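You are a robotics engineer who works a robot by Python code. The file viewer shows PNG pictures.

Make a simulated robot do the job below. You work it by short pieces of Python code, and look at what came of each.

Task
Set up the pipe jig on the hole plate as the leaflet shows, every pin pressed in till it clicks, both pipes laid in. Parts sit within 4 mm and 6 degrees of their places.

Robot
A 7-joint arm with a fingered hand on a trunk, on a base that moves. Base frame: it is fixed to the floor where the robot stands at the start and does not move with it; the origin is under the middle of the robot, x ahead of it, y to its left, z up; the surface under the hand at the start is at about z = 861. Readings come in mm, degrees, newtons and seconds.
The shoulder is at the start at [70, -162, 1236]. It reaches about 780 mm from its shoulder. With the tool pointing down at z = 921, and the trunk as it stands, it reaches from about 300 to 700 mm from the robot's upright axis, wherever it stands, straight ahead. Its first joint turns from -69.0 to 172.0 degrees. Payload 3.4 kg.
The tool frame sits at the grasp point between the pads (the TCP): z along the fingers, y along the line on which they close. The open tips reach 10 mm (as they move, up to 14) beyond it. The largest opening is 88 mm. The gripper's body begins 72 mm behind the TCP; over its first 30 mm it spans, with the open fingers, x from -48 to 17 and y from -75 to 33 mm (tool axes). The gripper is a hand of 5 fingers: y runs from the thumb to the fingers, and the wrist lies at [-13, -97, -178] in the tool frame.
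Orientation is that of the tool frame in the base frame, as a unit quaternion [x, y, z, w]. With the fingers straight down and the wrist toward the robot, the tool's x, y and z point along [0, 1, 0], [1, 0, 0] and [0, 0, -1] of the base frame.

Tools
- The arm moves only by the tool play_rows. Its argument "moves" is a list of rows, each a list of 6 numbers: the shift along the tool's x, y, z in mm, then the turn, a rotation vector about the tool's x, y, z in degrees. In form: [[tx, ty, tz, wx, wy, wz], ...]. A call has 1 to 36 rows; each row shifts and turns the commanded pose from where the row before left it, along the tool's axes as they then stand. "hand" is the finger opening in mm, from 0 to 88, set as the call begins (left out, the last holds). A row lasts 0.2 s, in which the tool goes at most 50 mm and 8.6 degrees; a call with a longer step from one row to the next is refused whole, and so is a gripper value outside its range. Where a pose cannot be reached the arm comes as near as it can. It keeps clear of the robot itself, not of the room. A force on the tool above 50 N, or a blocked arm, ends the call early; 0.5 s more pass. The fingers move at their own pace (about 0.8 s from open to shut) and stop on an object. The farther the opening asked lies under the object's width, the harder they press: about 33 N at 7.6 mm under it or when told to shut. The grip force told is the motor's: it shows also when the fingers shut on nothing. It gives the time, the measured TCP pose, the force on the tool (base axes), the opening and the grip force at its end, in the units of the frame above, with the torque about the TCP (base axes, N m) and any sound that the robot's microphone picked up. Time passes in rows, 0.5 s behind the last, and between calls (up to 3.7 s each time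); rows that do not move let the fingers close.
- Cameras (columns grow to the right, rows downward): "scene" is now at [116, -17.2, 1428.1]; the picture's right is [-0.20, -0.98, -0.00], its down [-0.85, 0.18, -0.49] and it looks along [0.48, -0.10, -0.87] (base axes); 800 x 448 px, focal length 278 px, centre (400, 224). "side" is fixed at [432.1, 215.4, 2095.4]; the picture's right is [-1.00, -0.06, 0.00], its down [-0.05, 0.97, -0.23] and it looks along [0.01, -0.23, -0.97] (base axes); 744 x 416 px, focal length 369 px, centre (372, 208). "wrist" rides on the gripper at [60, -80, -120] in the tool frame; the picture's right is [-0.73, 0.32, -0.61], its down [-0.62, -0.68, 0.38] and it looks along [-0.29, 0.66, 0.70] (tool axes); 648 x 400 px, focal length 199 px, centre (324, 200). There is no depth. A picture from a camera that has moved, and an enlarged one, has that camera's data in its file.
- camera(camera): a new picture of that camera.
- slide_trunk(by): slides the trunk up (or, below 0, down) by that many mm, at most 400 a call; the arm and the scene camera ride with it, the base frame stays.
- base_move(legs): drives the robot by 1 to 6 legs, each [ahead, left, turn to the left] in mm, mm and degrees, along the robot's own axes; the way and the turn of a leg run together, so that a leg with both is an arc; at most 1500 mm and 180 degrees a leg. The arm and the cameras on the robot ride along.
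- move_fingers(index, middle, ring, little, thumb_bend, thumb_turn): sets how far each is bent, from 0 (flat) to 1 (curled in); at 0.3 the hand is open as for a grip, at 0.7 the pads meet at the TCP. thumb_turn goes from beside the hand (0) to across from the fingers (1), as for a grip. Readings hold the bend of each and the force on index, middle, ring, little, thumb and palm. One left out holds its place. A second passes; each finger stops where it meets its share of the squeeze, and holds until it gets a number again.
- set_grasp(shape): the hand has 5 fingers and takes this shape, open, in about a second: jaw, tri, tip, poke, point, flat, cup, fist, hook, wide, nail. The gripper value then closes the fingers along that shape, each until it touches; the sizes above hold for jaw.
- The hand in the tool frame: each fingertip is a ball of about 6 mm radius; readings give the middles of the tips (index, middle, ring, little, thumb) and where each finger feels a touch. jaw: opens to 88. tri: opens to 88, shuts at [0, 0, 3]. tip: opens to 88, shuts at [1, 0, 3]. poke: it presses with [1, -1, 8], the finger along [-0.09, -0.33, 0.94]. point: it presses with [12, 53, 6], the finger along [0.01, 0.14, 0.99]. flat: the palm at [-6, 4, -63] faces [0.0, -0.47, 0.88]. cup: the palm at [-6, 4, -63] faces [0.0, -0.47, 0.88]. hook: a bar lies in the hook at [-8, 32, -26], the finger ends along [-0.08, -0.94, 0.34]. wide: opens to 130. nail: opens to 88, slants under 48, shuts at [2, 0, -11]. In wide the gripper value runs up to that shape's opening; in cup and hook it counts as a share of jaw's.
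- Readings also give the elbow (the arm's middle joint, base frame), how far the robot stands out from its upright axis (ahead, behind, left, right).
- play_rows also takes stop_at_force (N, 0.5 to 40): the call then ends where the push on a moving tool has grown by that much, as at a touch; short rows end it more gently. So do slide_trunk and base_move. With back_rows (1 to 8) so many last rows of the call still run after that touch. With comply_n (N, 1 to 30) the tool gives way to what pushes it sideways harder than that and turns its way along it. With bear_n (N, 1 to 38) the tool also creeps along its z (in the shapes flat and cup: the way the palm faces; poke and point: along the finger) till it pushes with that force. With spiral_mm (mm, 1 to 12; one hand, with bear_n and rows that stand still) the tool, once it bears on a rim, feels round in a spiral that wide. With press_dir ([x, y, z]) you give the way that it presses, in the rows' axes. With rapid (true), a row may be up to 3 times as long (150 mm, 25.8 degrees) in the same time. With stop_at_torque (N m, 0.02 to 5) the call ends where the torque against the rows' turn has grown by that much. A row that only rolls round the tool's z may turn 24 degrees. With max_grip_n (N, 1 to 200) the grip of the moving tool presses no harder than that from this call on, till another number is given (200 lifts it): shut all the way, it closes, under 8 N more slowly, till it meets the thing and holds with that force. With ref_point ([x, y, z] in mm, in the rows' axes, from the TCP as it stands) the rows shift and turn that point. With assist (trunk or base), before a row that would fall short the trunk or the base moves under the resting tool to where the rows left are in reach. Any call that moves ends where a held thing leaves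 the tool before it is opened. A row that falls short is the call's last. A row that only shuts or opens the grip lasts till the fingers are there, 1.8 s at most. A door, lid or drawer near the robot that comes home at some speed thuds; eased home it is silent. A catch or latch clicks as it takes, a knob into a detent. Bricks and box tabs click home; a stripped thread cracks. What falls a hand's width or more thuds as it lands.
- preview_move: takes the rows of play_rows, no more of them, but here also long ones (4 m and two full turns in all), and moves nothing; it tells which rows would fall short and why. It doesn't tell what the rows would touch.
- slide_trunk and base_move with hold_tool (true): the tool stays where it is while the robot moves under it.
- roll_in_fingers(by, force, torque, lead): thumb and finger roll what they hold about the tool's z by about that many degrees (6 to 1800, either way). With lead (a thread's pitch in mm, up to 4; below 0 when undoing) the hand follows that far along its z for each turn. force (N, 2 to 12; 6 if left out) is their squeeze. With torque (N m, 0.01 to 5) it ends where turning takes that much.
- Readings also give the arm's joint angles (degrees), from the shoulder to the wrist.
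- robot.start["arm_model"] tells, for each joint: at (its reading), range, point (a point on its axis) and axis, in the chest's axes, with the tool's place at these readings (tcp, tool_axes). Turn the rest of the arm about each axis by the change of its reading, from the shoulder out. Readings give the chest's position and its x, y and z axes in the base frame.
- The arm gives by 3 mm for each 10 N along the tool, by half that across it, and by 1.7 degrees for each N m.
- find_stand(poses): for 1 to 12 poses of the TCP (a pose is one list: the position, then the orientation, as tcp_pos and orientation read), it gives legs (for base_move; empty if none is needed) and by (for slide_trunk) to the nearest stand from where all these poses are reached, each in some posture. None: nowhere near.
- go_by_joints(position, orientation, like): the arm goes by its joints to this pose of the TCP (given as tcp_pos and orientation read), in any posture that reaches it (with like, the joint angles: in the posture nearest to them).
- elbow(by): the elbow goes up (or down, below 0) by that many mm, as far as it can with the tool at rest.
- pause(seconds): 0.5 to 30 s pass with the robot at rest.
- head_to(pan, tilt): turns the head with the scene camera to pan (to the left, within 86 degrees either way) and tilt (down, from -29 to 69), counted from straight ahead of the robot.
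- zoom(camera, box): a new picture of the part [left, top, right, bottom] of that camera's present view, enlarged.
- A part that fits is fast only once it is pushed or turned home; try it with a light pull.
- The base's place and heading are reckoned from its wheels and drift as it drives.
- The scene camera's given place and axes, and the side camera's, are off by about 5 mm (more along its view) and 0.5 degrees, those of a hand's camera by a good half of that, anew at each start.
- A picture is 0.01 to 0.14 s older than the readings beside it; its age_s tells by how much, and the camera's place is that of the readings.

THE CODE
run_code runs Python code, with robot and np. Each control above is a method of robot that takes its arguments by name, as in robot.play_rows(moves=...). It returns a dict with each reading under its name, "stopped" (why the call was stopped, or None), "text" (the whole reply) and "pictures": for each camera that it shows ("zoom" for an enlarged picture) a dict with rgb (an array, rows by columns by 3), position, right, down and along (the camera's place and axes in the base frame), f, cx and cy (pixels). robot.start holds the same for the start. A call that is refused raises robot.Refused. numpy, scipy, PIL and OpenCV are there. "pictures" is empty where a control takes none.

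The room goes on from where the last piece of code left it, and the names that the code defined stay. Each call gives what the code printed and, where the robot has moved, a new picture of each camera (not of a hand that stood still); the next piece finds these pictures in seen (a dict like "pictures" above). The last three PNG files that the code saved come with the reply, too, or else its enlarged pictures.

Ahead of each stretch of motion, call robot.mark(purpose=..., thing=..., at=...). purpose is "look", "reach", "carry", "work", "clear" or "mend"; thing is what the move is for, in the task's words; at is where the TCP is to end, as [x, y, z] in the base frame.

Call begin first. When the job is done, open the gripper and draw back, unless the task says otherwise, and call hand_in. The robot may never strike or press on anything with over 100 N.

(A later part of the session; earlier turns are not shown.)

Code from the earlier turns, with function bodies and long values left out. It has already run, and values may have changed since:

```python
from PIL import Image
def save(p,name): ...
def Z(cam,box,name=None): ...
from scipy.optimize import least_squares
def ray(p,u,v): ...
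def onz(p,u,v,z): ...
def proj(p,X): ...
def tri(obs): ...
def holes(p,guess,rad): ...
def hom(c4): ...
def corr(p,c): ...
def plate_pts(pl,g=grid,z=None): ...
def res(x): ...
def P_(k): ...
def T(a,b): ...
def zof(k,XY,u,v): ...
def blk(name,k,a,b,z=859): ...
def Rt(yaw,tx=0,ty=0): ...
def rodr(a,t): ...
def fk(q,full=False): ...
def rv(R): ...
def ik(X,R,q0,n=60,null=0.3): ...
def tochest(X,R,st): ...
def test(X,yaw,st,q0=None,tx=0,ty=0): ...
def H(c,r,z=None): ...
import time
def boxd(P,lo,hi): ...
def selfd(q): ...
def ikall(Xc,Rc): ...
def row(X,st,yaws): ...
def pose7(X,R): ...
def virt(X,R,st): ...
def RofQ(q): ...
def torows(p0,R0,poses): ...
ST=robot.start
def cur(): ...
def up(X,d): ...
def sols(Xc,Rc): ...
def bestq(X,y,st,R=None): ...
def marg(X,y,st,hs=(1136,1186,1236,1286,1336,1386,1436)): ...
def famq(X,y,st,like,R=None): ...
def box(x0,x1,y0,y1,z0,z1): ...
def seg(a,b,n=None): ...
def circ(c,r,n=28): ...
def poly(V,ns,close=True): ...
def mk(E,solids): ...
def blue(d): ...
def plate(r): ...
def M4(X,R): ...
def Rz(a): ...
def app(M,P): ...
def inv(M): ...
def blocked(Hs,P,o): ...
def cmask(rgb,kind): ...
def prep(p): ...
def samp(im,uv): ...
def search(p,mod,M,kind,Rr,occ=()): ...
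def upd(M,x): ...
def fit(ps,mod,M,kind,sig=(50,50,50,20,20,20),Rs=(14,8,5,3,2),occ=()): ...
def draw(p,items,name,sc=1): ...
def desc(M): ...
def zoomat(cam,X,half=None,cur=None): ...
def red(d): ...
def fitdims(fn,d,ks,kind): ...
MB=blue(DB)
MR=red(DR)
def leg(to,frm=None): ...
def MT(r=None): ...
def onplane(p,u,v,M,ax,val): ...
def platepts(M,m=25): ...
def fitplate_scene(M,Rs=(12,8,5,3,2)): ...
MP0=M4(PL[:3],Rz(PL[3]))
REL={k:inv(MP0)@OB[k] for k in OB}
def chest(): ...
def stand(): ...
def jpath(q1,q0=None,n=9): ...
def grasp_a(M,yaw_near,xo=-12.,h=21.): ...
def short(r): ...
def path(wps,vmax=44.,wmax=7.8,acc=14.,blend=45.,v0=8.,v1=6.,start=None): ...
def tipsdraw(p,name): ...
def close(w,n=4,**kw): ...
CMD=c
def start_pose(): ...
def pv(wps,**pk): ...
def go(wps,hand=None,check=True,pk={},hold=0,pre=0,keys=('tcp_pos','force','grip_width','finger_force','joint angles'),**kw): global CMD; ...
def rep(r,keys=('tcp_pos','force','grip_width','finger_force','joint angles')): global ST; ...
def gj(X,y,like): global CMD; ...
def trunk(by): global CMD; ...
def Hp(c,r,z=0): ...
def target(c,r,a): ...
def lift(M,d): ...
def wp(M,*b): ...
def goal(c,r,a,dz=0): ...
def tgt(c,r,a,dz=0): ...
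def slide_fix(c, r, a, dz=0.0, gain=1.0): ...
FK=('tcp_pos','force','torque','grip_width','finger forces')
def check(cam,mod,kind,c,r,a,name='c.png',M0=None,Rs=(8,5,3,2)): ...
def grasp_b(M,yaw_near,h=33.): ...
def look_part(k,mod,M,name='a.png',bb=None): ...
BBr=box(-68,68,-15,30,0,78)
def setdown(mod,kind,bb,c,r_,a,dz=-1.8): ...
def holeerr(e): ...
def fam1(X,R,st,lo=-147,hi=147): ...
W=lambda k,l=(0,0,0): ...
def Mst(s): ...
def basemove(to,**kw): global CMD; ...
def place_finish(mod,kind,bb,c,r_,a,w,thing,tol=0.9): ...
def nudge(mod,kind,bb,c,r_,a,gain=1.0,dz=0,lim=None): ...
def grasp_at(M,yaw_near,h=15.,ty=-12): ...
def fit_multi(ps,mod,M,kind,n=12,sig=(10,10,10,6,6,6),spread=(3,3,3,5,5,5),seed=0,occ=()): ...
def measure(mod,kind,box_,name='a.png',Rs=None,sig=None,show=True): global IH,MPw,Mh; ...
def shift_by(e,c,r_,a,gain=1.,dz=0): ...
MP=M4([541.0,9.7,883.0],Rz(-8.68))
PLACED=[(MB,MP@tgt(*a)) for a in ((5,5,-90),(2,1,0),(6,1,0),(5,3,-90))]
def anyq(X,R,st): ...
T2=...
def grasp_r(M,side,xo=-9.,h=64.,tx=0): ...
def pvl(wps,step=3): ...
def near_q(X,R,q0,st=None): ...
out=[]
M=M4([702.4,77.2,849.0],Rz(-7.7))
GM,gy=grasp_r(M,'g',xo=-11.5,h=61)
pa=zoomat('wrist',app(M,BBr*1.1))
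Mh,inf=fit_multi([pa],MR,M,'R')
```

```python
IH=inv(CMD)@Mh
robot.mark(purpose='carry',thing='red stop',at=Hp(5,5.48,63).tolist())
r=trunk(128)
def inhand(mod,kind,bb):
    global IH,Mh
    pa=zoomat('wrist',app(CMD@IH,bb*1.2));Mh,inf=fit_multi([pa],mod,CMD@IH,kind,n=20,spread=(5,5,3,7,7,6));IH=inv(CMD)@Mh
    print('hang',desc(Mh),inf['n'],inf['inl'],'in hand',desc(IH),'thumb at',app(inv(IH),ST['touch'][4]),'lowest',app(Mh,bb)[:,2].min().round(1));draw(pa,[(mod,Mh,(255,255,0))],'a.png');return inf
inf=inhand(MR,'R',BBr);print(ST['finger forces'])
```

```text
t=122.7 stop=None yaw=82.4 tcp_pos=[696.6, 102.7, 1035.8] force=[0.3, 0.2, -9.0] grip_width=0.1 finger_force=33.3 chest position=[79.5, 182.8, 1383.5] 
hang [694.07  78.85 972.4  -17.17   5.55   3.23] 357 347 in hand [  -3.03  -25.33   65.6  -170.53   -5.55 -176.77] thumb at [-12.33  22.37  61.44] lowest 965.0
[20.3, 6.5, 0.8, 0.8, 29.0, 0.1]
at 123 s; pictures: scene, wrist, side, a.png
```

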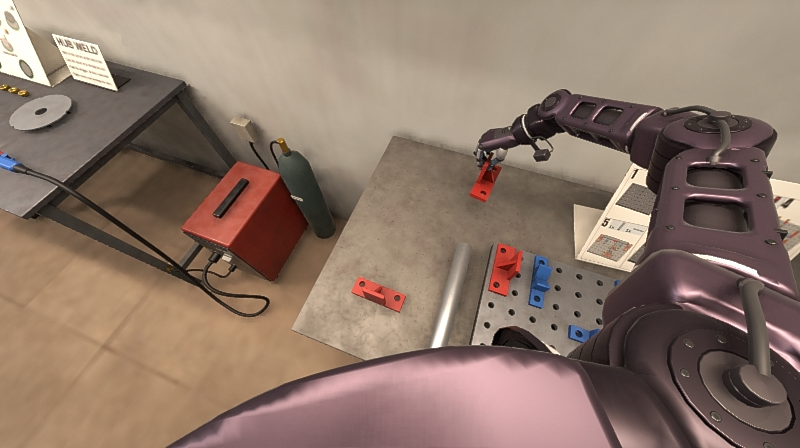

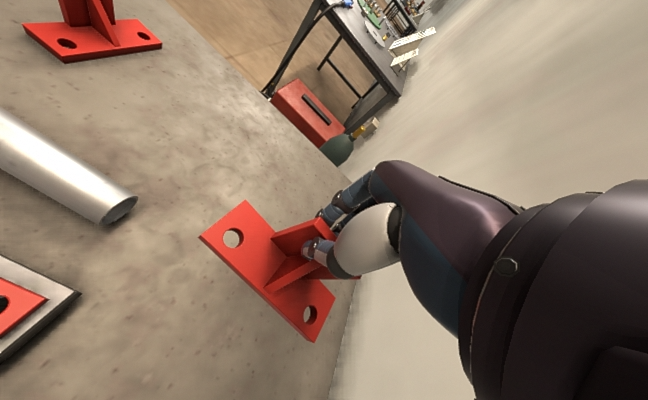

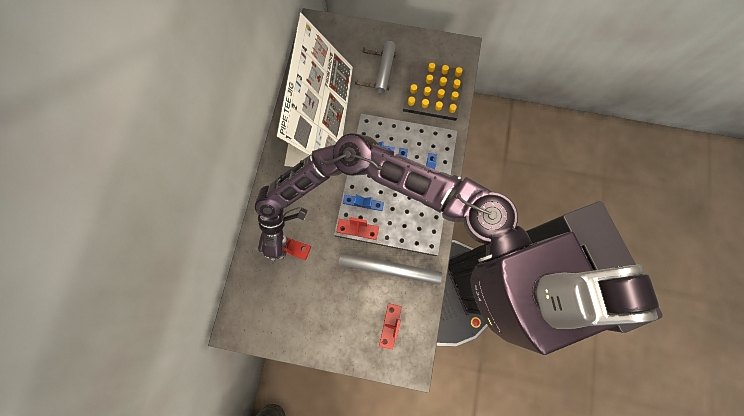

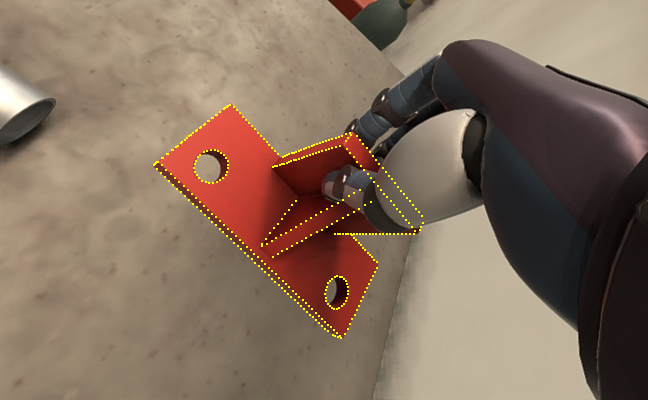

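```python
r=basemove((-20,240,12));STAND=3
E=target(5,6,-90)@inv(IH);print('target yaw',np.degrees(np.arctan2(E[1,1],E[0,1])),E[:3,3])
def sh(M,d): return M4(M[:3,3]+np.array(d,float),M[:3,:3])
back=MP[:3,0]*-18
wps=[(CMD[:3,3]+[-70,-60,18],55,50),wp(sh(E,back+[15,15,85]),40),wp(sh(E,back+[0,0,20]))]
r=go(wps,pk=dict(vmax=32,wmax=7,acc=7,v0=6,v1=3),keys=FK+('fingertips','joint angles'))
inf=inhand(MR,'R',BBr)
D=measure(MR,'R',BBr);print('rel',desc(inv(tgt(5,6,-90))@D),'in hand',desc(IH))
```

```text
t=124.3 stop=None yaw=71.5 tcp_pos=[569.9, 42.0, 1038.9] force=[-0.4, 0.5, -9.0] grip_width=0.8 robot x, y, heading=[-23.0, 236.0, 12.0] chest position=[-19.4, 237.4, 1383.6] 
target yaw 0.767244255588889 [ 236.51 -183.09  946.12]
t=129.3 stop=None yaw=0.9 tcp_pos=[220.9, -180.2, 966.5] force=[0.4, -0.8, -8.1] torque=[0.11, -0.06, -0.03] grip_width=0.3 finger forces=[20.0, 6.1, 2.3, 1.2, 30.6, 0.0] fingertips=[[5.3, 6.6, 3.5], [-11.8, 5.3, 2.7], [-23.6, 3.6, 1.1], [-36.6, 0.8, -11.3], [-0.3, -9.4, 2.0]] joint angles=[102.7, 136.4, -144.7, 113.7, 41.2, -22.3, 15.6] {'touch': [[5.9, 3.7, 4.1], [-9.9, 1.4, 2.7], [-22.7, 0.8, 0.8], [-35.4, -2.9, -12.1], [-0.5, -5.7, 1.7]]}
   rows 20 err [2.2 0.2 0.4] [-0.22 -0.01  0.12]
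hang [ 191.77 -182.08  901.68  -97.13    4.55    1.41] 360 330 in hand [   4.37  -22.29   66.06 -172.36  -10.   -175.17] thumb at [-8.6  22.4  62.18] lowest 895.9
part [ 191.78 -182.09  901.7   -97.13    4.54    1.41] 358 328 0.3
plate [538.65  10.93 884.01  -8.62  -0.04   0.28] 278 274 0.13
rel [ -7.28 -14.03  19.1    1.48   4.26   1.37] in hand [   4.35  -22.28   66.05 -172.36   -9.99 -175.17]
at 129 s; pictures: scene, wrist, side, a.png
```

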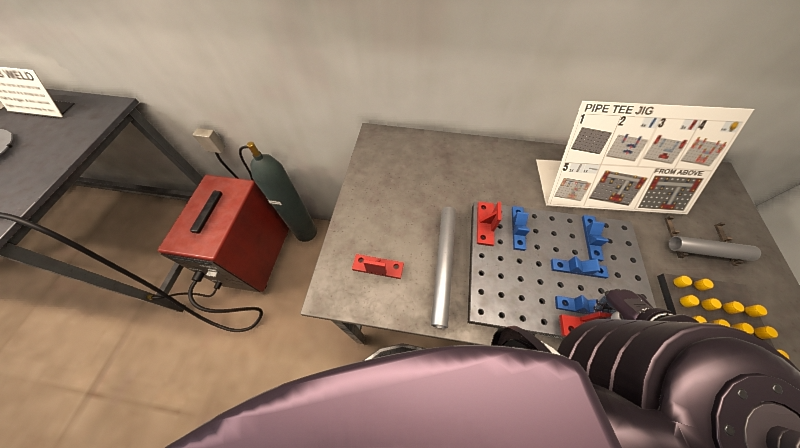

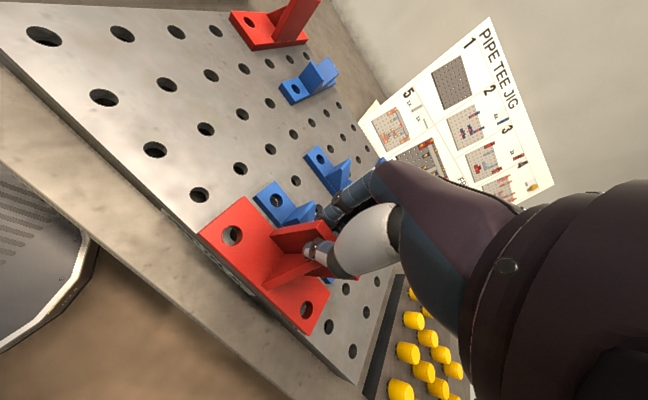

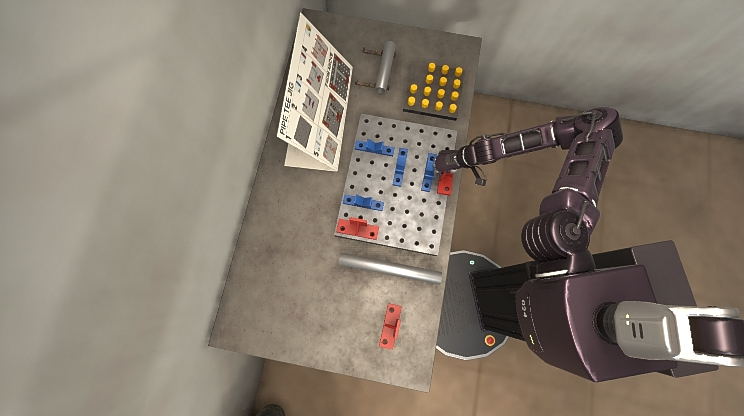

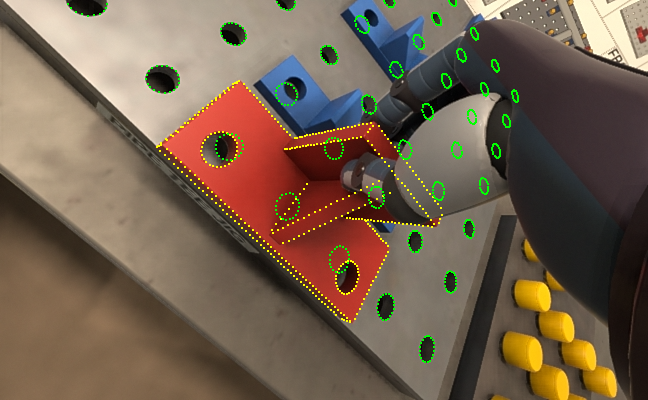

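```python
MP=M4([538.9,10.9,883.5],Rz(-8.62))
PLACED=[(MB,MP@tgt(*a)) for a in ((5,5,-90),(2,1,0),(6,1,0),(5,3,-90))]+[(MR,MP@tgt(0,1,-180))]
E=goal(5,6,-90,0)
go([wp(sh(E,-2.5*MP[:3,0]+[0,0,7]),4),wp(sh(E,-0.4*MP[:3,0]+[0,0,-3.2]))],pk=dict(vmax=8,wmax=4,acc=3,v0=5,v1=2),keys=FK+('joint angles',))
D=measure(MR,'R',BBr);e=desc(inv(tgt(5,6,-90))@D);print('rel',e,holeerr(e),'in hand',desc(IH))
check('side',MR,'R',5,6,-90,M0=tgt(5,6,-90)@M4([e[0],e[1],0],Rz(e[3])));check('side',MB,'B',5,5,-90,name=None)
```

```text
t=130.6 stop=None yaw=-1.1 tcp_pos=[233.5, -183.8, 944.6] force=[-0.8, -0.7, -0.5] torque=[-0.03, -0.1, 0.02] grip_width=0.3 finger forces=[19.7, 7.1, 2.6, 1.3, 32.8, 0.0] joint angles=[115.8, 141.9, -146.5, 111.4, 38.3, -33.9, 8.4] 
   rows 6 err [0.1 1.9 2. ] [-0.   -0.11 -0.1 ]
part [ 203.1  -191.14  882.09  -98.5     0.17   -0.31] 355 323 0.2
plate [538.85  10.14 883.22  -8.66   0.04   0.3 ] 203 199 0.1
rel [-0.45 -1.61 -0.06  0.16 -0.13 -0.27] 1.802595433284384 in hand [   4.03  -23.65   63.47 -172.46   -9.86 -175.5 ]
side rel [-0.25 -1.73  0.26] 400 0.33 183 171 0.18
side rel [-0.21 -0.41 -1.34] 495 0.32 241 201 0.2
at 131 s; pictures: scene, wrist, side, a.png, c.png
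```

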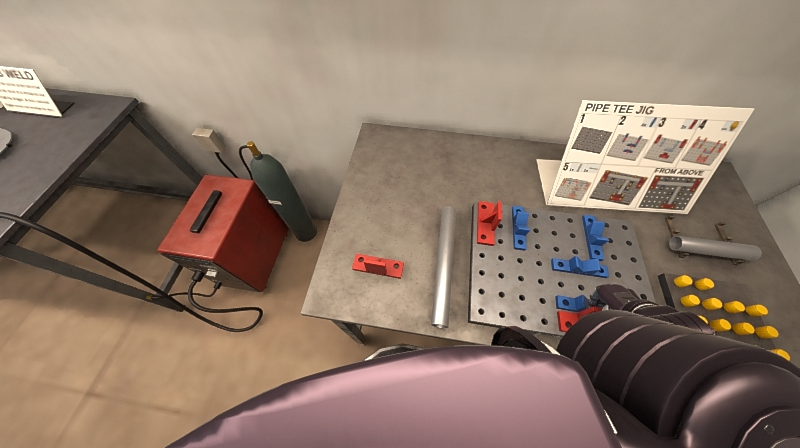

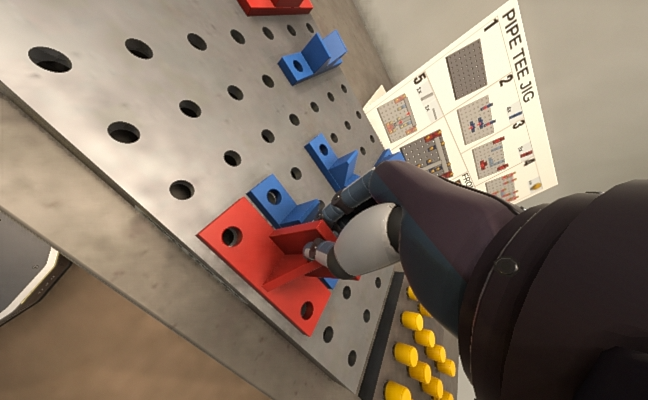

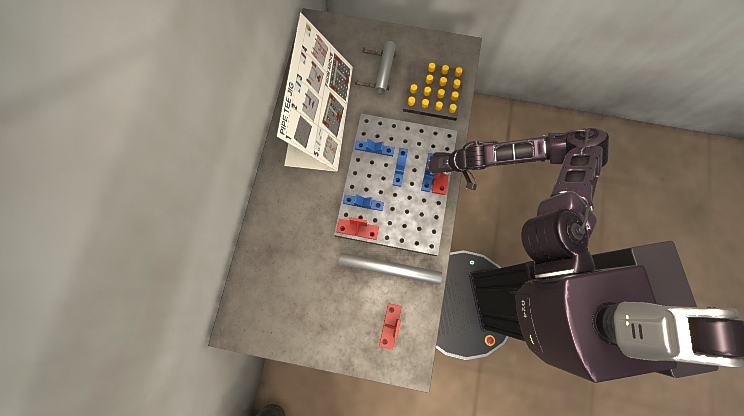

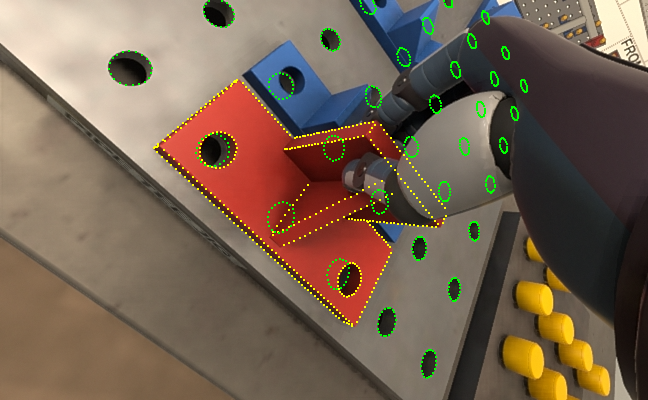

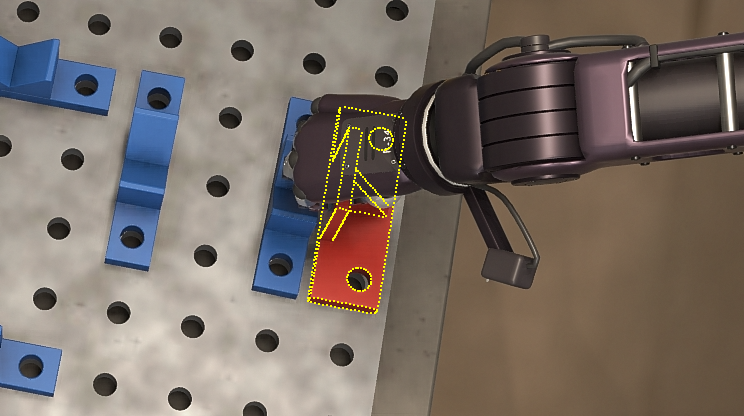

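```python
shift_by([-0.3,-1.68,0,0.15],5,6,-90,1.1,dz=0.3)
D=measure(MR,'R',BBr);e=desc(inv(tgt(5,6,-90))@D);print('rel',e,holeerr(e))
if holeerr(e)<1.1:
    robot.mark(purpose='clear',thing='red stop',at=up(CMD[:3,3],50).tolist())
    close(42,1);e=check('side',MR,'R',5,6,-90);print(holeerr(e))
```

```text
t=131.3 stop=None yaw=-1.0 tcp_pos=[236.1, -184.6, 945.3] force=[-1.8, -0.2, 1.6] torque=[0.04, -0.03, 0.0] grip_width=0.3 finger forces=[19.1, 7.0, 2.6, 1.6, 33.9, 0.0] 
   rows 2 err [0.9 1.8 2.4] [-0.08 -0.01  0.23]
part [ 203.64 -191.45  883.12  -98.46    0.08   -1.48] 355 329 0.22
plate [539.14  10.23 883.45  -8.6    0.04   0.26] 212 207 0.13
rel [-0.41 -1.56  0.56  0.14 -0.18 -1.44] 1.7327441596502067
at 131 s; pictures: scene, wrist, side, a.png
```

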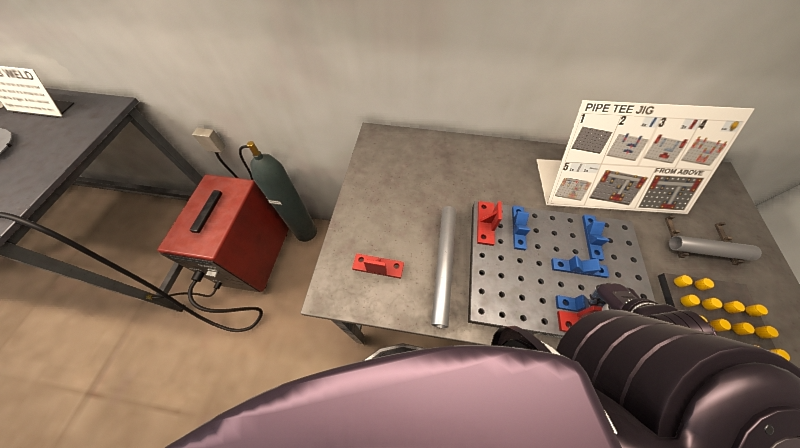

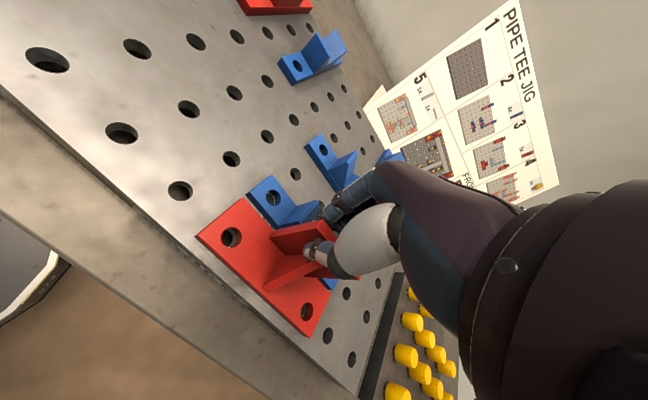

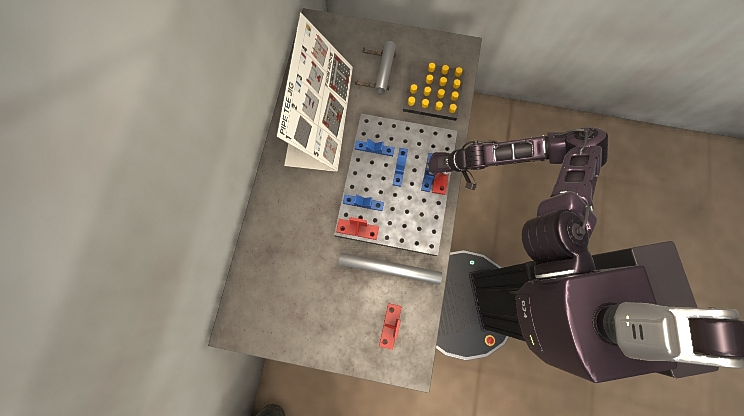

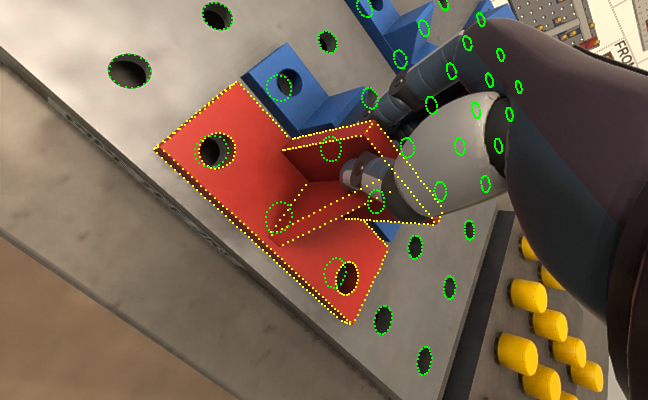

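```python
def rows_to(poses,keys=FK,hand=None,**kw):
    global CMD
    rows=torows(*start_pose(),[(M[:3,3],M[:3,:3]) for M in poses])
    if hand is not None: kw['hand']=float(hand)
    r=rep(robot.play_rows(moves=rows,**kw),keys);CMD=poses[-1].copy() if r['stopped'] is None else MT();return r
c0=CMD.copy()
rows_to([lift(c0,2),lift(c0,3.8),lift(c0,3.8),lift(c0,2),lift(c0,0.3)])
D=measure(MR,'R',BBr);e=desc(inv(tgt(5,6,-90))@D);print('rel',e,holeerr(e))
if holeerr(e)<1.1:
    robot.mark(purpose='clear',thing='red stop',at=up(CMD[:3,3],50).tolist())
    close(42,1);e=check('side',MR,'R',5,6,-90);print(holeerr(e))
```

```text
t=132.5 stop=None yaw=-1.1 tcp_pos=[236.2, -186.5, 946.2] force=[0.8, 1.8, -2.5] torque=[0.01, -0.09, -0.03] grip_width=0.3 finger forces=[20.2, 6.8, 2.8, 1.2, 33.5, 0.1] 
part [ 206.83 -191.68  882.42  -98.49    0.32   -0.03] 361 330 0.2
plate [539.47  11.14 884.06  -8.61  -0.     0.36] 210 205 0.1
rel [ 0.34  1.47 -0.04  0.12 -0.04 -0.03] 1.6102258183638343
at 133 s; pictures: scene, wrist, side, a.png
```

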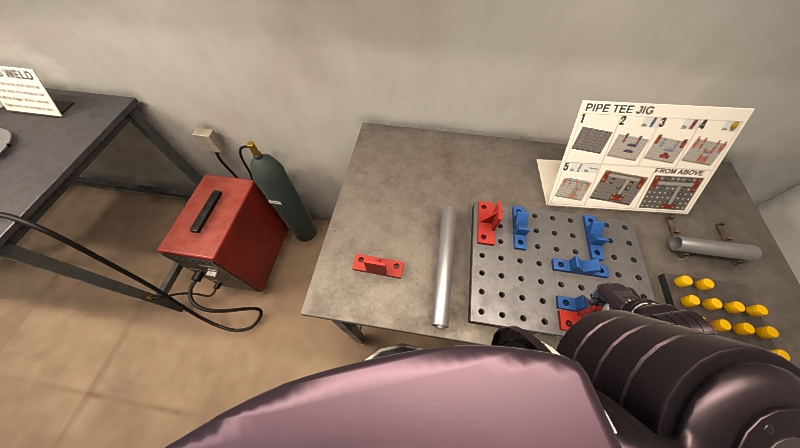

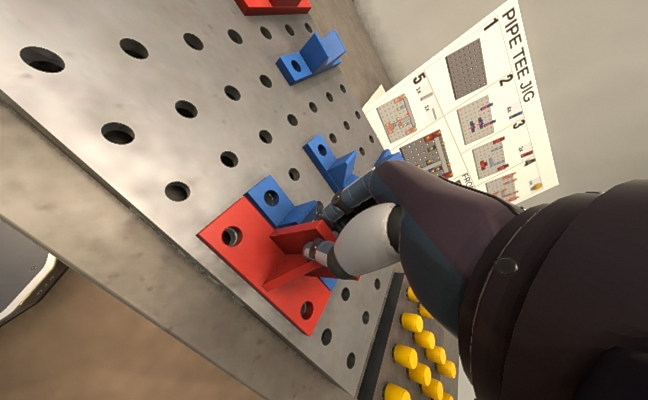

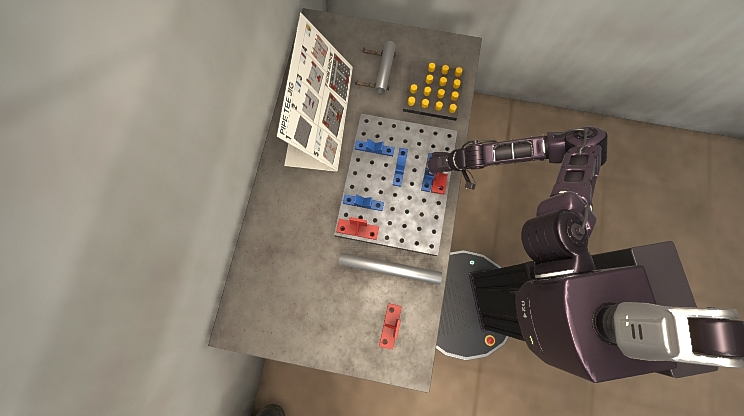

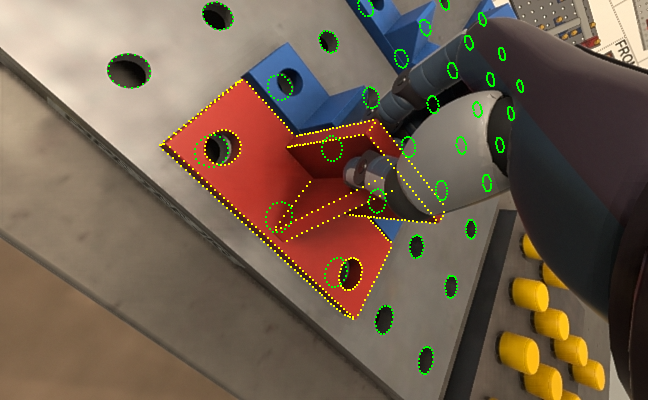

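```python
ax=MP[:3,1];piv=app(Mh,[0,26,60])
Rr=rodr(ax,np.radians(1.6))
print('foot moves by',(Rr@np.array([0,0,-60.])-[0,0,-60])@MP[:3,0])
E=M4(piv+Rr@(CMD[:3,3]-piv)-1.4*MP[:3,0]+[0,0,0.3],Rr@CMD[:3,:3])
rows_to([E])
D=measure(MR,'R',BBr);e=desc(inv(tgt(5,6,-90))@D);print('rel',e,holeerr(e))
if holeerr(e)<1.7:
    robot.mark(purpose='clear',thing='red stop',at=up(CMD[:3,3],50).tolist())
    close(42,1);e=check('side',MR,'R',5,6,-90);print(holeerr(e))
```

```text
foot moves by -1.675298323414133
t=133.1 stop=None yaw=-1.0 tcp_pos=[236.2, -186.0, 944.5] force=[0.5, 0.9, -2.3] torque=[0.03, -0.16, -0.03] grip_width=0.3 finger forces=[21.6, 7.2, 2.6, 0.7, 33.8, 0.1] 
part [ 206.13 -192.6   882.09  -98.36    0.14    0.46] 363 333 0.2
plate [539.06  10.43 883.37  -8.61   0.05   0.26] 204 197 0.11
rel [ 0.58  1.21 -0.44  0.25 -0.12  0.51] 1.5400865797520533
t=134.7 stop=None yaw=-1.1 tcp_pos=[234.9, -185.4, 945.4] force=[0.4, 0.5, 1.4] grip_width=41.8 finger_force=0.1 finger forces=[0.1, 0.1, 0.1, 0.1, 0.0, 0.1] fingertips=[[5.3, 27.3, 2.6], [-10.4, 27.1, 3.3], [-24.8, 26.6, 0.7], [-36.4, 29.5, -10.3], [-0.9, -29.7, 1.7]] {'mean force': [-0.35, -0.15, -0.99]}
side rel [ 1.84 -1.47  0.53] 410 0.33 193 184 0.24
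2.6662124226607307
at 135 s; pictures: scene, wrist, side, a.png, c.png
```

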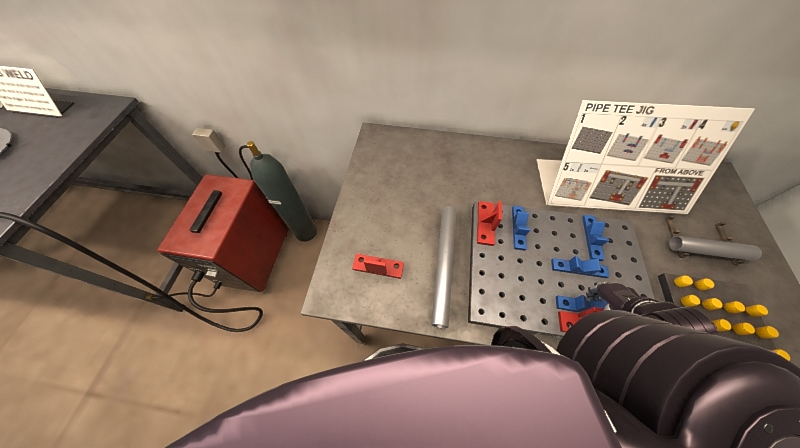

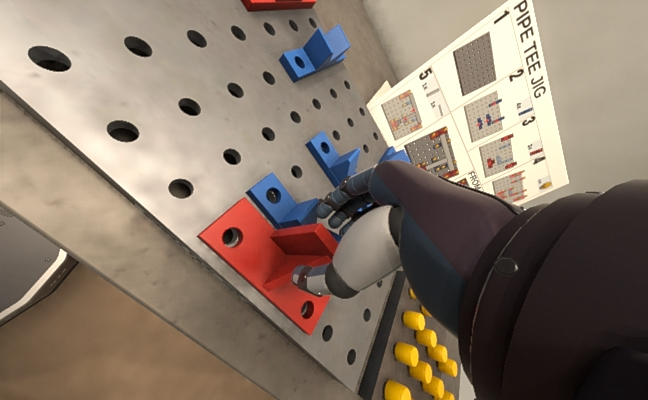

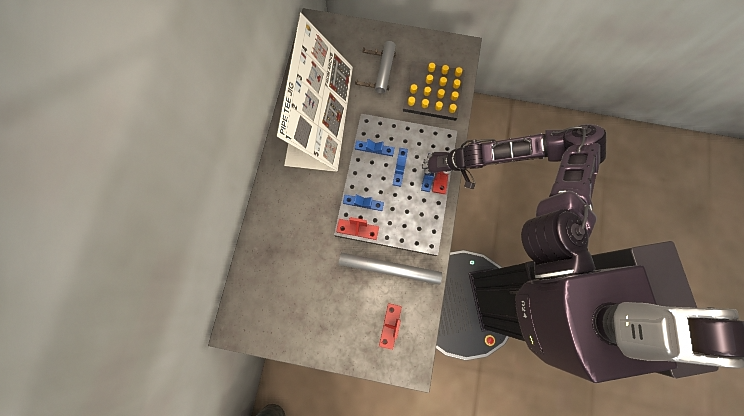

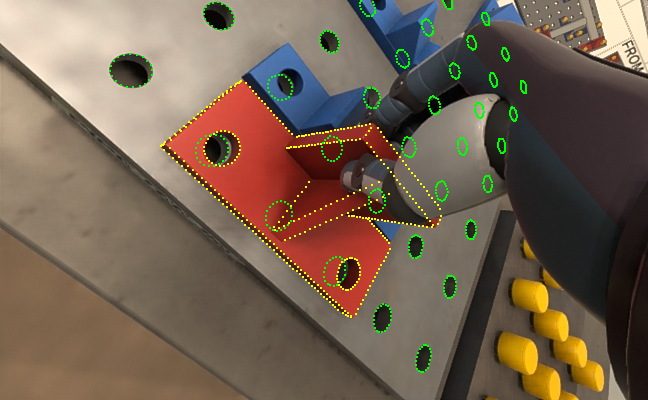

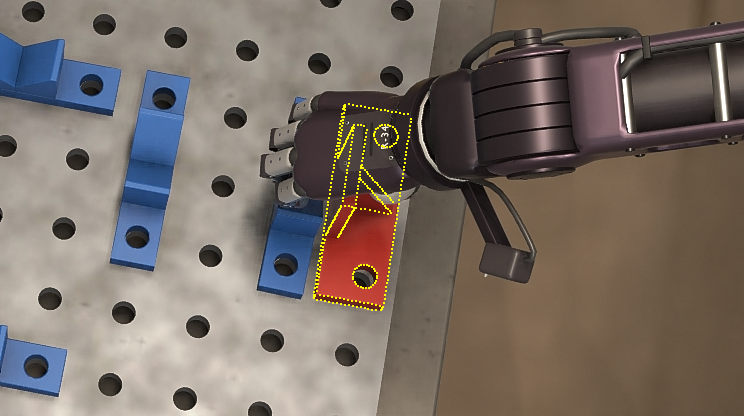

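```python
PLACED.append((MR,MP@tgt(5,6,-90)))
M=MP@REL['R1'];GM,gy=grasp_r(M,'g',xo=-12,h=61);print(GM[:3,3],gy)
robot.mark(purpose='reach',thing='red stop',at=GM[:3,3].tolist())
r=go([wp(sh(CMD,[0,2,55]),20),([350,-30,1005],70,90),([360,220,990],145,60),wp(lift(GM,65),20),wp(lift(GM,36))])
M2=look_part('R1',MR,M)
check('side',MR,'R',5,6,-90)
```

```text
[348.42 306.63 910.  ] 169.51675721245266
t=141.3 stop=None yaw=169.6 tcp_pos=[349.0, 307.7, 946.1] force=[-0.5, -0.2, 0.0] grip_width=41.6 finger_force=0.1 joint angles=[70.4, 15.8, -113.9, 73.2, 119.0, -65.9, -112.6] 
   rows 28 err [0.6 1.1 0.1] [-0.09 -0.07  0.09]
R1 [376.02 313.73 849.3   79.52   0.     0.  ] [378.13 313.97 847.49  79.55  -0.13   0.25] 312 269 0.33
side rel [ 1.91 -1.29  0.72] 401 0.32 392 372 0.18
at 141 s; pictures: scene, wrist, side, a.png, c.png
```

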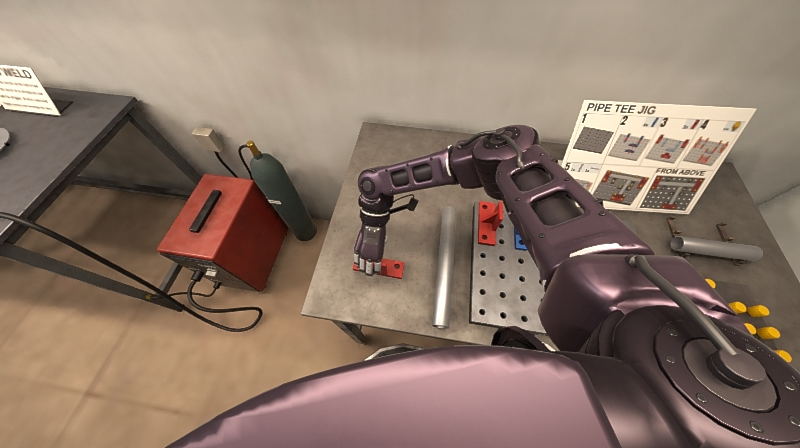

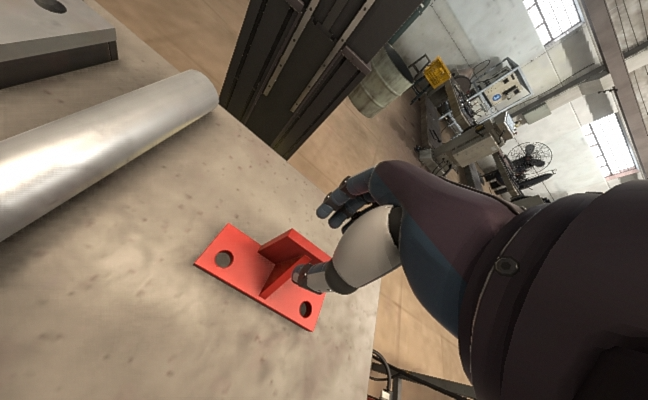

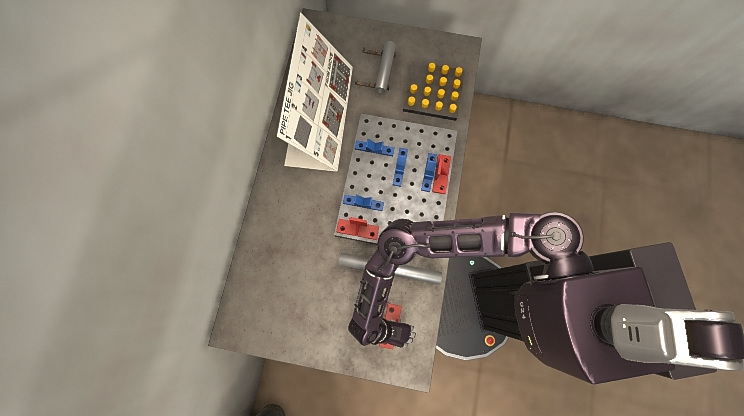

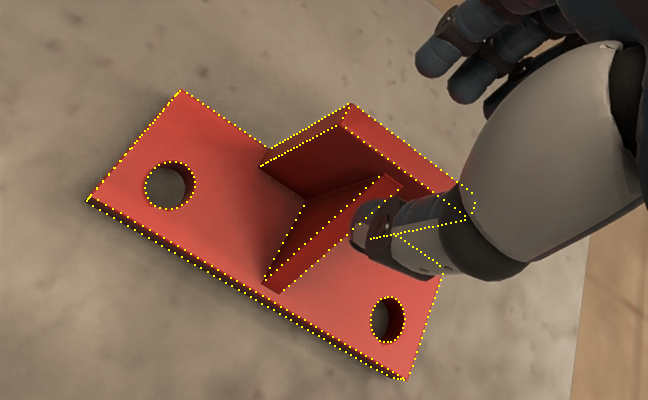

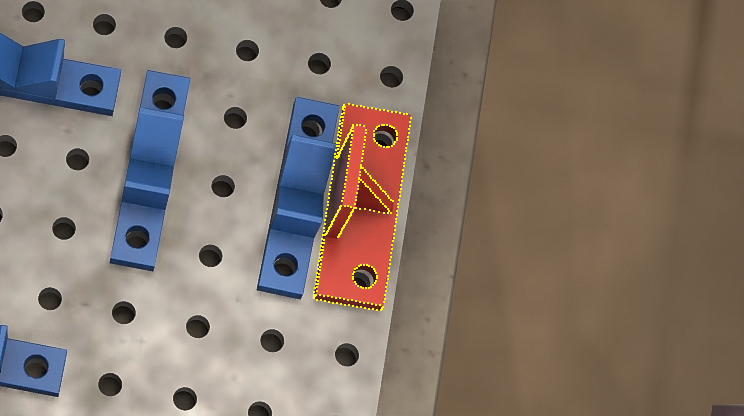

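```python
OBR1=M2.copy()
# pin model: silhouette depends on the view
def pinmod(r,h,ch,ocam,shank=None):
    d=np.array(ocam[:2]);a0=np.arctan2(d[1],d[0]);b=np.arccos(r/np.linalg.norm(d));E=[]
    for s in (-1,1):
        u=np.array([np.cos(a0+s*b),np.sin(a0+s*b),0]);E.append(seg(u*r+[0,0,1],u*r+[0,0,h-ch-1],14))
    t=a0+np.linspace(-b,b,20);E.append((np.c_[r*np.cos(t),r*np.sin(t),0*t],np.c_[-np.sin(t),np.cos(t),0*t]))
    t=a0+np.pi+np.linspace(-1,1,14);E.append((np.c_[(r-ch)*np.cos(t),(r-ch)*np.sin(t),0*t+h],np.c_[-np.sin(t),np.cos(t),0*t]))
    return mk(E,[])
def fitpin(ps,M,r=12,h=32,ch=1.5,sig=(6,6,3,.01,.01,.01),Rs=(12,8,5,3,2)):
    M0=M.copy();x=np.zeros(6);sig=np.array(sig,float)
    for Rr in Rs:
        Mx=upd(M0,x);mods=[pinmod(r,h,ch,app(inv(Mx),p['position'])) for p in ps]
        ob=[search(p,m,Mx,'Y',Rr) for p,m in zip(ps,mods)]
        def res(x):
            Mx=upd(M0,x);return np.concatenate([((proj(p,app(Mx,m['P'][i]))-e)*n).sum(1) for p,m,(i,e,n) in zip(ps,mods,ob) if len(i)]+[np.zeros(0)])
        c=max(Rr/4,0.7)
        x=least_squares(lambda x:np.r_[(lambda r:np.sign(r)*c*np.sqrt(np.log1p((r/c)**2)))(res(x)),x/sig*2],x,x_scale=np.minimum(sig,1),max_nfev=20).x
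    rr=res(x);return upd(M0,x),dict(n=len(rr),inl=int((np.abs(rr)<1).sum()),med=round(float(np.median(np.abs(rr))),2) if len(rr) else 9,mods=mods)
ps=[P_('sc_pins'),P_('sd_pins')]
A=np.array([329.4,-468.3,867]);ex=np.array([181.9-329.4,-448.3+468.3,0])/3;ey=np.array([161.2-181.9,-595.1+448.3,0])/3
for r_,h_,ch in ((12,32,1.5),(11.5,32,1.5),(12,30,1.5),(12,34,1.5),(12,32,2.5),(11,32,1.5)):
    o=[fitpin(ps,M4(A+i*ex+j*ey,np.eye(3)),r_,h_,ch) for i,j in ((0,0),(1,1),(3,0),(2,1))];print(r_,h_,ch,[m[2,3].round(1) for m,_ in o],[i['med'] for _,i in o])
```

```text
12 32 1.5 [np.float64(867.2), np.float64(867.3), np.float64(867.3), np.float64(867.1)] [0.47, 0.44, 0.46, 0.44]
11.5 32 1.5 [np.float64(866.6), np.float64(867.1), np.float64(865.6), np.float64(866.3)] [0.75, 0.79, 0.7, 0.53]
12 30 1.5 [np.float64(869.0), np.float64(868.9), np.float64(868.8), np.float64(868.8)] [0.42, 0.49, 0.45, 0.44]
12 34 1.5 [np.float64(865.4), np.float64(865.5), np.float64(865.6), np.float64(865.4)] [0.45, 0.43, 0.48, 0.4]
12 32 2.5 [np.float64(868.2), np.float64(868.0), np.float64(868.2), np.float64(868.0)] [0.53, 0.51, 0.45, 0.46]
11 32 1.5 [np.float64(865.6), np.float64(867.3), np.float64(866.9), np.float64(867.1)] [0.81, 0.87, 1.0, 0.85]
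at 141 s; pictures: none, as the robot has not moved
```

```python
M,inf=fitpin(ps,M4(A+3*ex,np.eye(3)));print(desc(M))
for p,m,n in zip(ps,inf['mods'],'ab'):
    draw(p,[(m,M,(255,0,0))],'t.png',sc=5);u,v=proj(p,app(M,[0,0,16]))[0]*5;Image.open('t.png').crop((u-330,v-240,u+330,v+240)).save(n+'.png')
import os;os.remove('t.png')
```

```text
[ 180.5  -449.55  867.28    0.      0.      0.  ]
at 141 s; pictures: a.png, b.png
```

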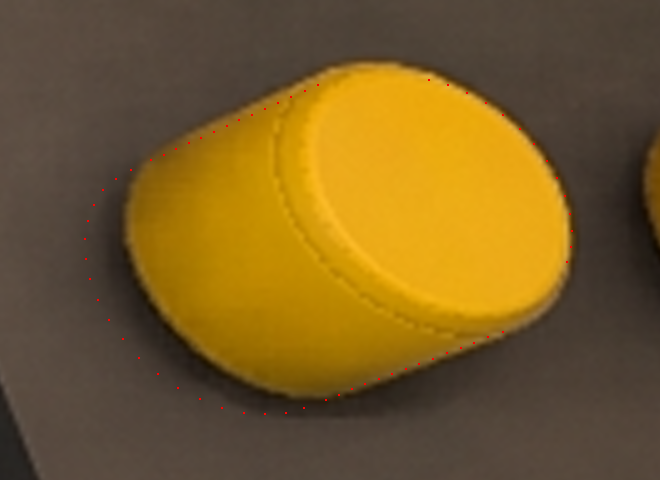

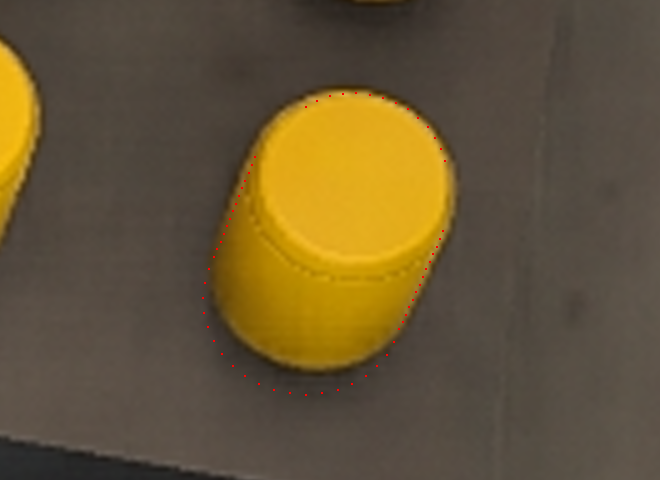

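```python
for r_,h_,ch in ((12,26,1.0),(12,25,1.0),(12,27,1.0),(12,26,1.5),(12,24,1.0)):
    o=[fitpin(ps,M4(A+i*ex+j*ey+[0,0,6],np.eye(3)),r_,h_,ch) for i,j in ((0,0),(1,1),(3,0),(2,1))];print(r_,h_,ch,[float(m[2,3].round(1)) for m,_ in o],[(i['inl'],i['med']) for _,i in o])
PINS={}
for i in range(4):
    for j in range(4):
        if i==0 and j>1: continue
        M,inf=fitpin(ps[:1] if (i,j)==(1,3) else ps,M4(A+i*ex+j*ey+[0,0,6],np.eye(3)),12,26,1.0,sig=(6,6,.3 if (i,j)==(1,3) else 3,.01,.01,.01));PINS[i,j]=app(inv(MP0),M[:3,3])
print({k:v.round(1).tolist() for k,v in PINS.items()})
```

```text
12 26 1.0 [872.9, 873.4, 873.1, 872.8] [(100, 0.51), (96, 0.59), (98, 0.56), (102, 0.52)]
12 25 1.0 [874.1, 874.1, 873.7, 873.7] [(121, 0.41), (110, 0.35), (110, 0.4), (116, 0.37)]
12 27 1.0 [874.7, 872.1, 874.0, 871.7] [(90, 0.39), (80, 0.58), (81, 0.43), (87, 0.52)]
12 26 1.5 [873.6, 873.9, 873.5, 873.4] [(113, 0.5), (103, 0.43), (111, 0.45), (116, 0.45)]
12 24 1.0 [874.9, 874.8, 874.3, 874.4] [(112, 0.47), (111, 0.4), (110, 0.42), (117, 0.46)]
{(0, 0): [-145.0, -505.4, -8.1], (0, 1): [-144.9, -554.9, -7.3], (1, 0): [-195.0, -504.9, -7.0], (1, 1): [-195.0, -555.1, -7.6], (1, 2): [-195.1, -605.5, -8.3], (1, 3): [-195.2, -654.9, -8.0], (2, 0): [-245.1, -505.3, -7.7], (2, 1): [-245.1, -555.6, -8.2], (2, 2): [-245.1, -605.7, -8.3], (2, 3): [-245.0, -655.9, -8.7], (3, 0): [-295.1, -505.5, -7.9], (3, 1): [-295.2, -555.7, -8.3], (3, 2): [-295.2, -605.6, -8.2], (3, 3): [-295.2, -655.6, -8.5]}
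at 141 s; pictures: none, as the robot has not moved
```

```python
def chain(pts,n=4):
    pts=np.array(pts,float);return np.vstack([a+(b-a)*np.linspace(0,1,n)[:,None] for a,b in zip(pts[:-1],pts[1:])])
HAND=np.vstack([chain([(7,25,3,6.5),(8,28,-11,8),(10,33,-31,9.5),(12,26,-62,10)]),chain([(-7,25,3,6.5),(-7,29,-12,8),(-6,35,-34,9.5),(-5,28,-66,10)]),
 chain([(-22,24,-64,10),(-21,21,-30,9),(-21,-1,-33,8),(-21,-6,-48,6.5)]),chain([(-39,16,-68,9),(-36,15,-38,8.5),(-33,-2,-39,8),(-30,-7,-53,6.5)]),chain([(0,-25,2,7),(0,-27,-14,9),(2,-25,-41,11),(5,-24,-56,16)])])
JIG=[('B',5,5,-90),('B',2,1,0),('B',6,1,0),('B',5,3,-90),('R',0,1,-180),('R',5,6,-90),('R',8,1,0)]
HOLES=[(0,0),(0,2),(2,0),(2,2),(6,0),(6,2),(8,0),(8,2),(4,3),(6,3),(4,5),(6,5),(4,6),(6,6)]
def clear(c,r,yaw_pl,h=30,pins=HOLES):
    P=app(M4([-50*r,-50*c,h],Rt(yaw_pl)),HAND[:,:3]);d=np.full(len(P),1e9)
    for k,cc,rr,a in JIG:
        Q=app(inv(tgt(cc,rr,a)),P)
        bs=[([-28,-15,0],[28,15,44])] if k=='B' else [([-27.5,21.7,0],[27.5,30,78]),([-4,8,0],[4,22,65]),([-4,-5,0],[4,8,42])]
        for lo,hi in bs: d=np.minimum(d,boxd(Q,np.array(lo),np.array(hi)))
    for cc,rr in pins:
        if (cc,rr)!=(c,r): d=np.minimum(d,np.hypot(np.maximum(np.hypot(P[:,0]+50*rr,P[:,1]+50*cc)-12,0),np.maximum(P[:,2]-37,0)))
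    return (d-HAND[:,3]).min()
YS=np.arange(-90,181,15);print('      ',YS)
CL={h:np.array([min(clear(*h,y,z) for z in (30,45,60)) for y in YS]) for h in HOLES}
for h in HOLES: print(h,np.array2string(CL[h].round(0).astype(int),formatter={'int':lambda v:f'{v:3d}'}))
```

```text
[-90 -75 -60 -45 -30 -15   0  15  30  45  60  75  90 105 120 135 150 165 180]
(0, 0) [ -8  -9  -8  -8  -5   2  10   5  -1  -6  -6  -2   3   9  15  14   9   4   1]
(0, 2) [  2  -5 -10  -8 -10  -3  -9  -8  -9  -8  -5   2   7   6   0  -6  -7  -3   3]
(2, 0) [  8   9   3  -4  -9  -9  -9  -9  -9  -4   3  10  11   4  -3  -8  -8  -8  -8]
(2, 2) [ 11   4  -3  -8  -8  -8  -8  -8  -8  -8  -2   5   8   9   3  -4  -9  -9  -9]
(6, 0) [  8   9   3  -4  -9  -9  -9  -9  -9  -4   3  10  11   4  -3  -8  -8  -8  -8]
(6, 2) [ 11   4  -3  -8  -8  -8  -8  -8  -8  -8  -2   5   8   9   3  -4  -9  -9  -9]
(8, 0) [  7   6   0  -6  -7  -3   3   8  14  20  17   9   2  -5 -10  -8 -10  -3  -9]
(8, 2) [  3   9  15  14   9   4   1  -6 -10  -8 -10  -3  -8  -9  -8  -8  -5   2  10]
(4, 3) [ -8  -8  -8  -8  -2   5   8   9   3  -4  -9  -9  -9  -9  -9  -4   3  10  11]
(6, 3) [ -9  -9  -9  -4   3   2   3   2  -3  -8  -8  -8  -8  -8  -8  -8  -2   5   3]
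(4, 5) [ -9  -8  -9  -8  -7   0   3   5   0  -6  -9  -9  -9  -9  -9  -4   3   2   2]
(6, 5) [ -9  -9  -9  -8  -7  -2   3   4  -3  -8  -8  -8  -8  -8 -10 -10 -10  -5  -8]
(4, 6) [  1  -6 -10  -8 -10  -3  -8  -9  -8  -8  -5   2  10   5  -1  -6  -6  -2   3]
(6, 6) [  3   8  14   9   4   2   2  -5 -10  -8 -10  -3  -9  -8  -9  -8  -5   2   3]
at 141 s; pictures: none, as the robot has not moved
```

```python
HY={(0,0):0,(0,2):93,(2,0):85,(2,2):95,(6,0):85,(6,2):95,(8,0):42,(8,2):-42,(4,3):8,(6,3):-3,(4,5):10,(6,5):8,(4,6):90,(6,6):-52}
def famx(X,R,st):
    s=sols(*tochest(X,R,st))
    if s is None: return -99
    m=s[1].copy();m[(s[0][:,5]>0)|(s[0][:,1]>100)]=-99;return m.max()
def pm(X,y,st): return min(famx(up(X,dz),Rt(y),st) for dz in (0,75))
print(list(HY),'81g','tray')
t=time.time()
for s in [(-60,-40,0),(-100,-40,10),(-60,-100,10),(-120,-100,20),(-40,0,-10),(-100,0,0),(-20,-100,0)]:
    for h in (1270,1330,1390):
        st=(*s,h)
        a=[pm(Hp(*k,30),y-8.6,st) for k,y in HY.items()]
        b=min(famx(Hp(7.48,1,63+dz),Rt(90,0,-8),st) for dz in (0,90))
        c=[pm(app(MP,[*PINS[k][:2],11]),0,st) for k in ((0,0),(1,3),(3,0),(3,3))]
        print(s,h,np.array2string(np.array(a+[b]+c).round(0).astype(int),formatter={'int':lambda v:f'{v:3d}'}))
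```

```text
[(0, 0), (0, 2), (2, 0), (2, 2), (6, 0), (6, 2), (8, 0), (8, 2), (4, 3), (6, 3), (4, 5), (6, 5), (4, 6), (6, 6)] 81g tray
(-60, -40, 0) 1270 [ 22  41  34  40  23  28  43   6   9   7 -99 -99 -99 -99  19  33  22  13  21]
(-60, -40, 0) 1330 [ 20  39  23  40  20  32  44  10  14  14 -99 -99   6 -99  21  40  29  18  19]
(-60, -40, 0) 1390 [ -7  32 -99  43 -99  32  26  14  16  19   6   8  16  -7  21  49  32  30  27]
(-100, -40, 10) 1270 [ 23  41  31  39  19  26  40  14  12  11 -99 -99   2 -99  14  24  27  12  21]
(-100, -40, 10) 1330 [ 27  41   9  40 -99  29  34  14  17  17   0   0   9 -99  18  45  33  18  22]
(-100, -40, 10) 1390 [  6  30 -99  41 -99  28   6  16  19  23   5  11  18  -9  14  53  20  24  24]
(-60, -100, 10) 1270 [ 20  41  39  41  31  33  45   5   5   0 -99 -99 -99 -99  23  20  22   3  10]
(-60, -100, 10) 1330 [ 22  43  38  44  32  38  51   5   6   5 -99 -99   1 -99  29  24  22  11  14]
(-60, -100, 10) 1390 [  2  37  15  45  25  42  48   7   8   9   5   4  11 -10  32  32  27  21  21]
(-120, -100, 20) 1270 [ 23  41  33  39  24  30  45  16  10   8 -99 -99   0 -99  17  20  25   9  16]
(-120, -100, 20) 1330 [ 25  43  12  44  19  34  46  15  12  13  -3 -99   7 -99  24  25  26  16  16]
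(-120, -100, 20) 1390 [-99  25 -99  42 -99  34  29  14  15  17   4   8  17  -7  24  34  28  22  20]
(-40, 0, -10) 1270 [ 21  36  31  38  17  25  40  11  11  11 -99 -99   2 -99  13  41  35  18  20]
(-40, 0, -10) 1330 [ 10  33  15  38 -99  27  32  14  17  17 -99   1   9 -99  17  47  35  23  24]
(-40, 0, -10) 1390 [-14  23 -99  40 -99  27 -99  17  20  24   6  11  18  -3   7  56   2  36  33]
(-100, 0, 0) 1270 [ 27  38   0  35 -99  20  27  11  18  18 -99 -99   9 -99   7  48  31  18  27]
(-100, 0, 0) 1330 [ 20  37 -99  37 -99  22 -99  18  22  24   5   6  15 -10 -99  55  22  22  23]
(-100, 0, 0) 1390 [-99  14 -99  29 -99  15 -99  22  26  29  11  16  24  -6 -99  47 -99  28  25]
(-20, -100, 0) 1270 [ 16  36  39  41  33  35  44   0   4 -99 -99 -99 -99 -99  25  17  18   0  10]
(-20, -100, 0) 1330 [  5  33  41  43  36  39  50   2   5   3 -99 -99 -99 -99  30  24  23   8  15]
(-20, -100, 0) 1390 [-18  25  24  45  34  43  55   4   5   5   6   2   9  -9  34  33  29  19  21]
at 141 s; pictures: none, as the robot has not moved
```

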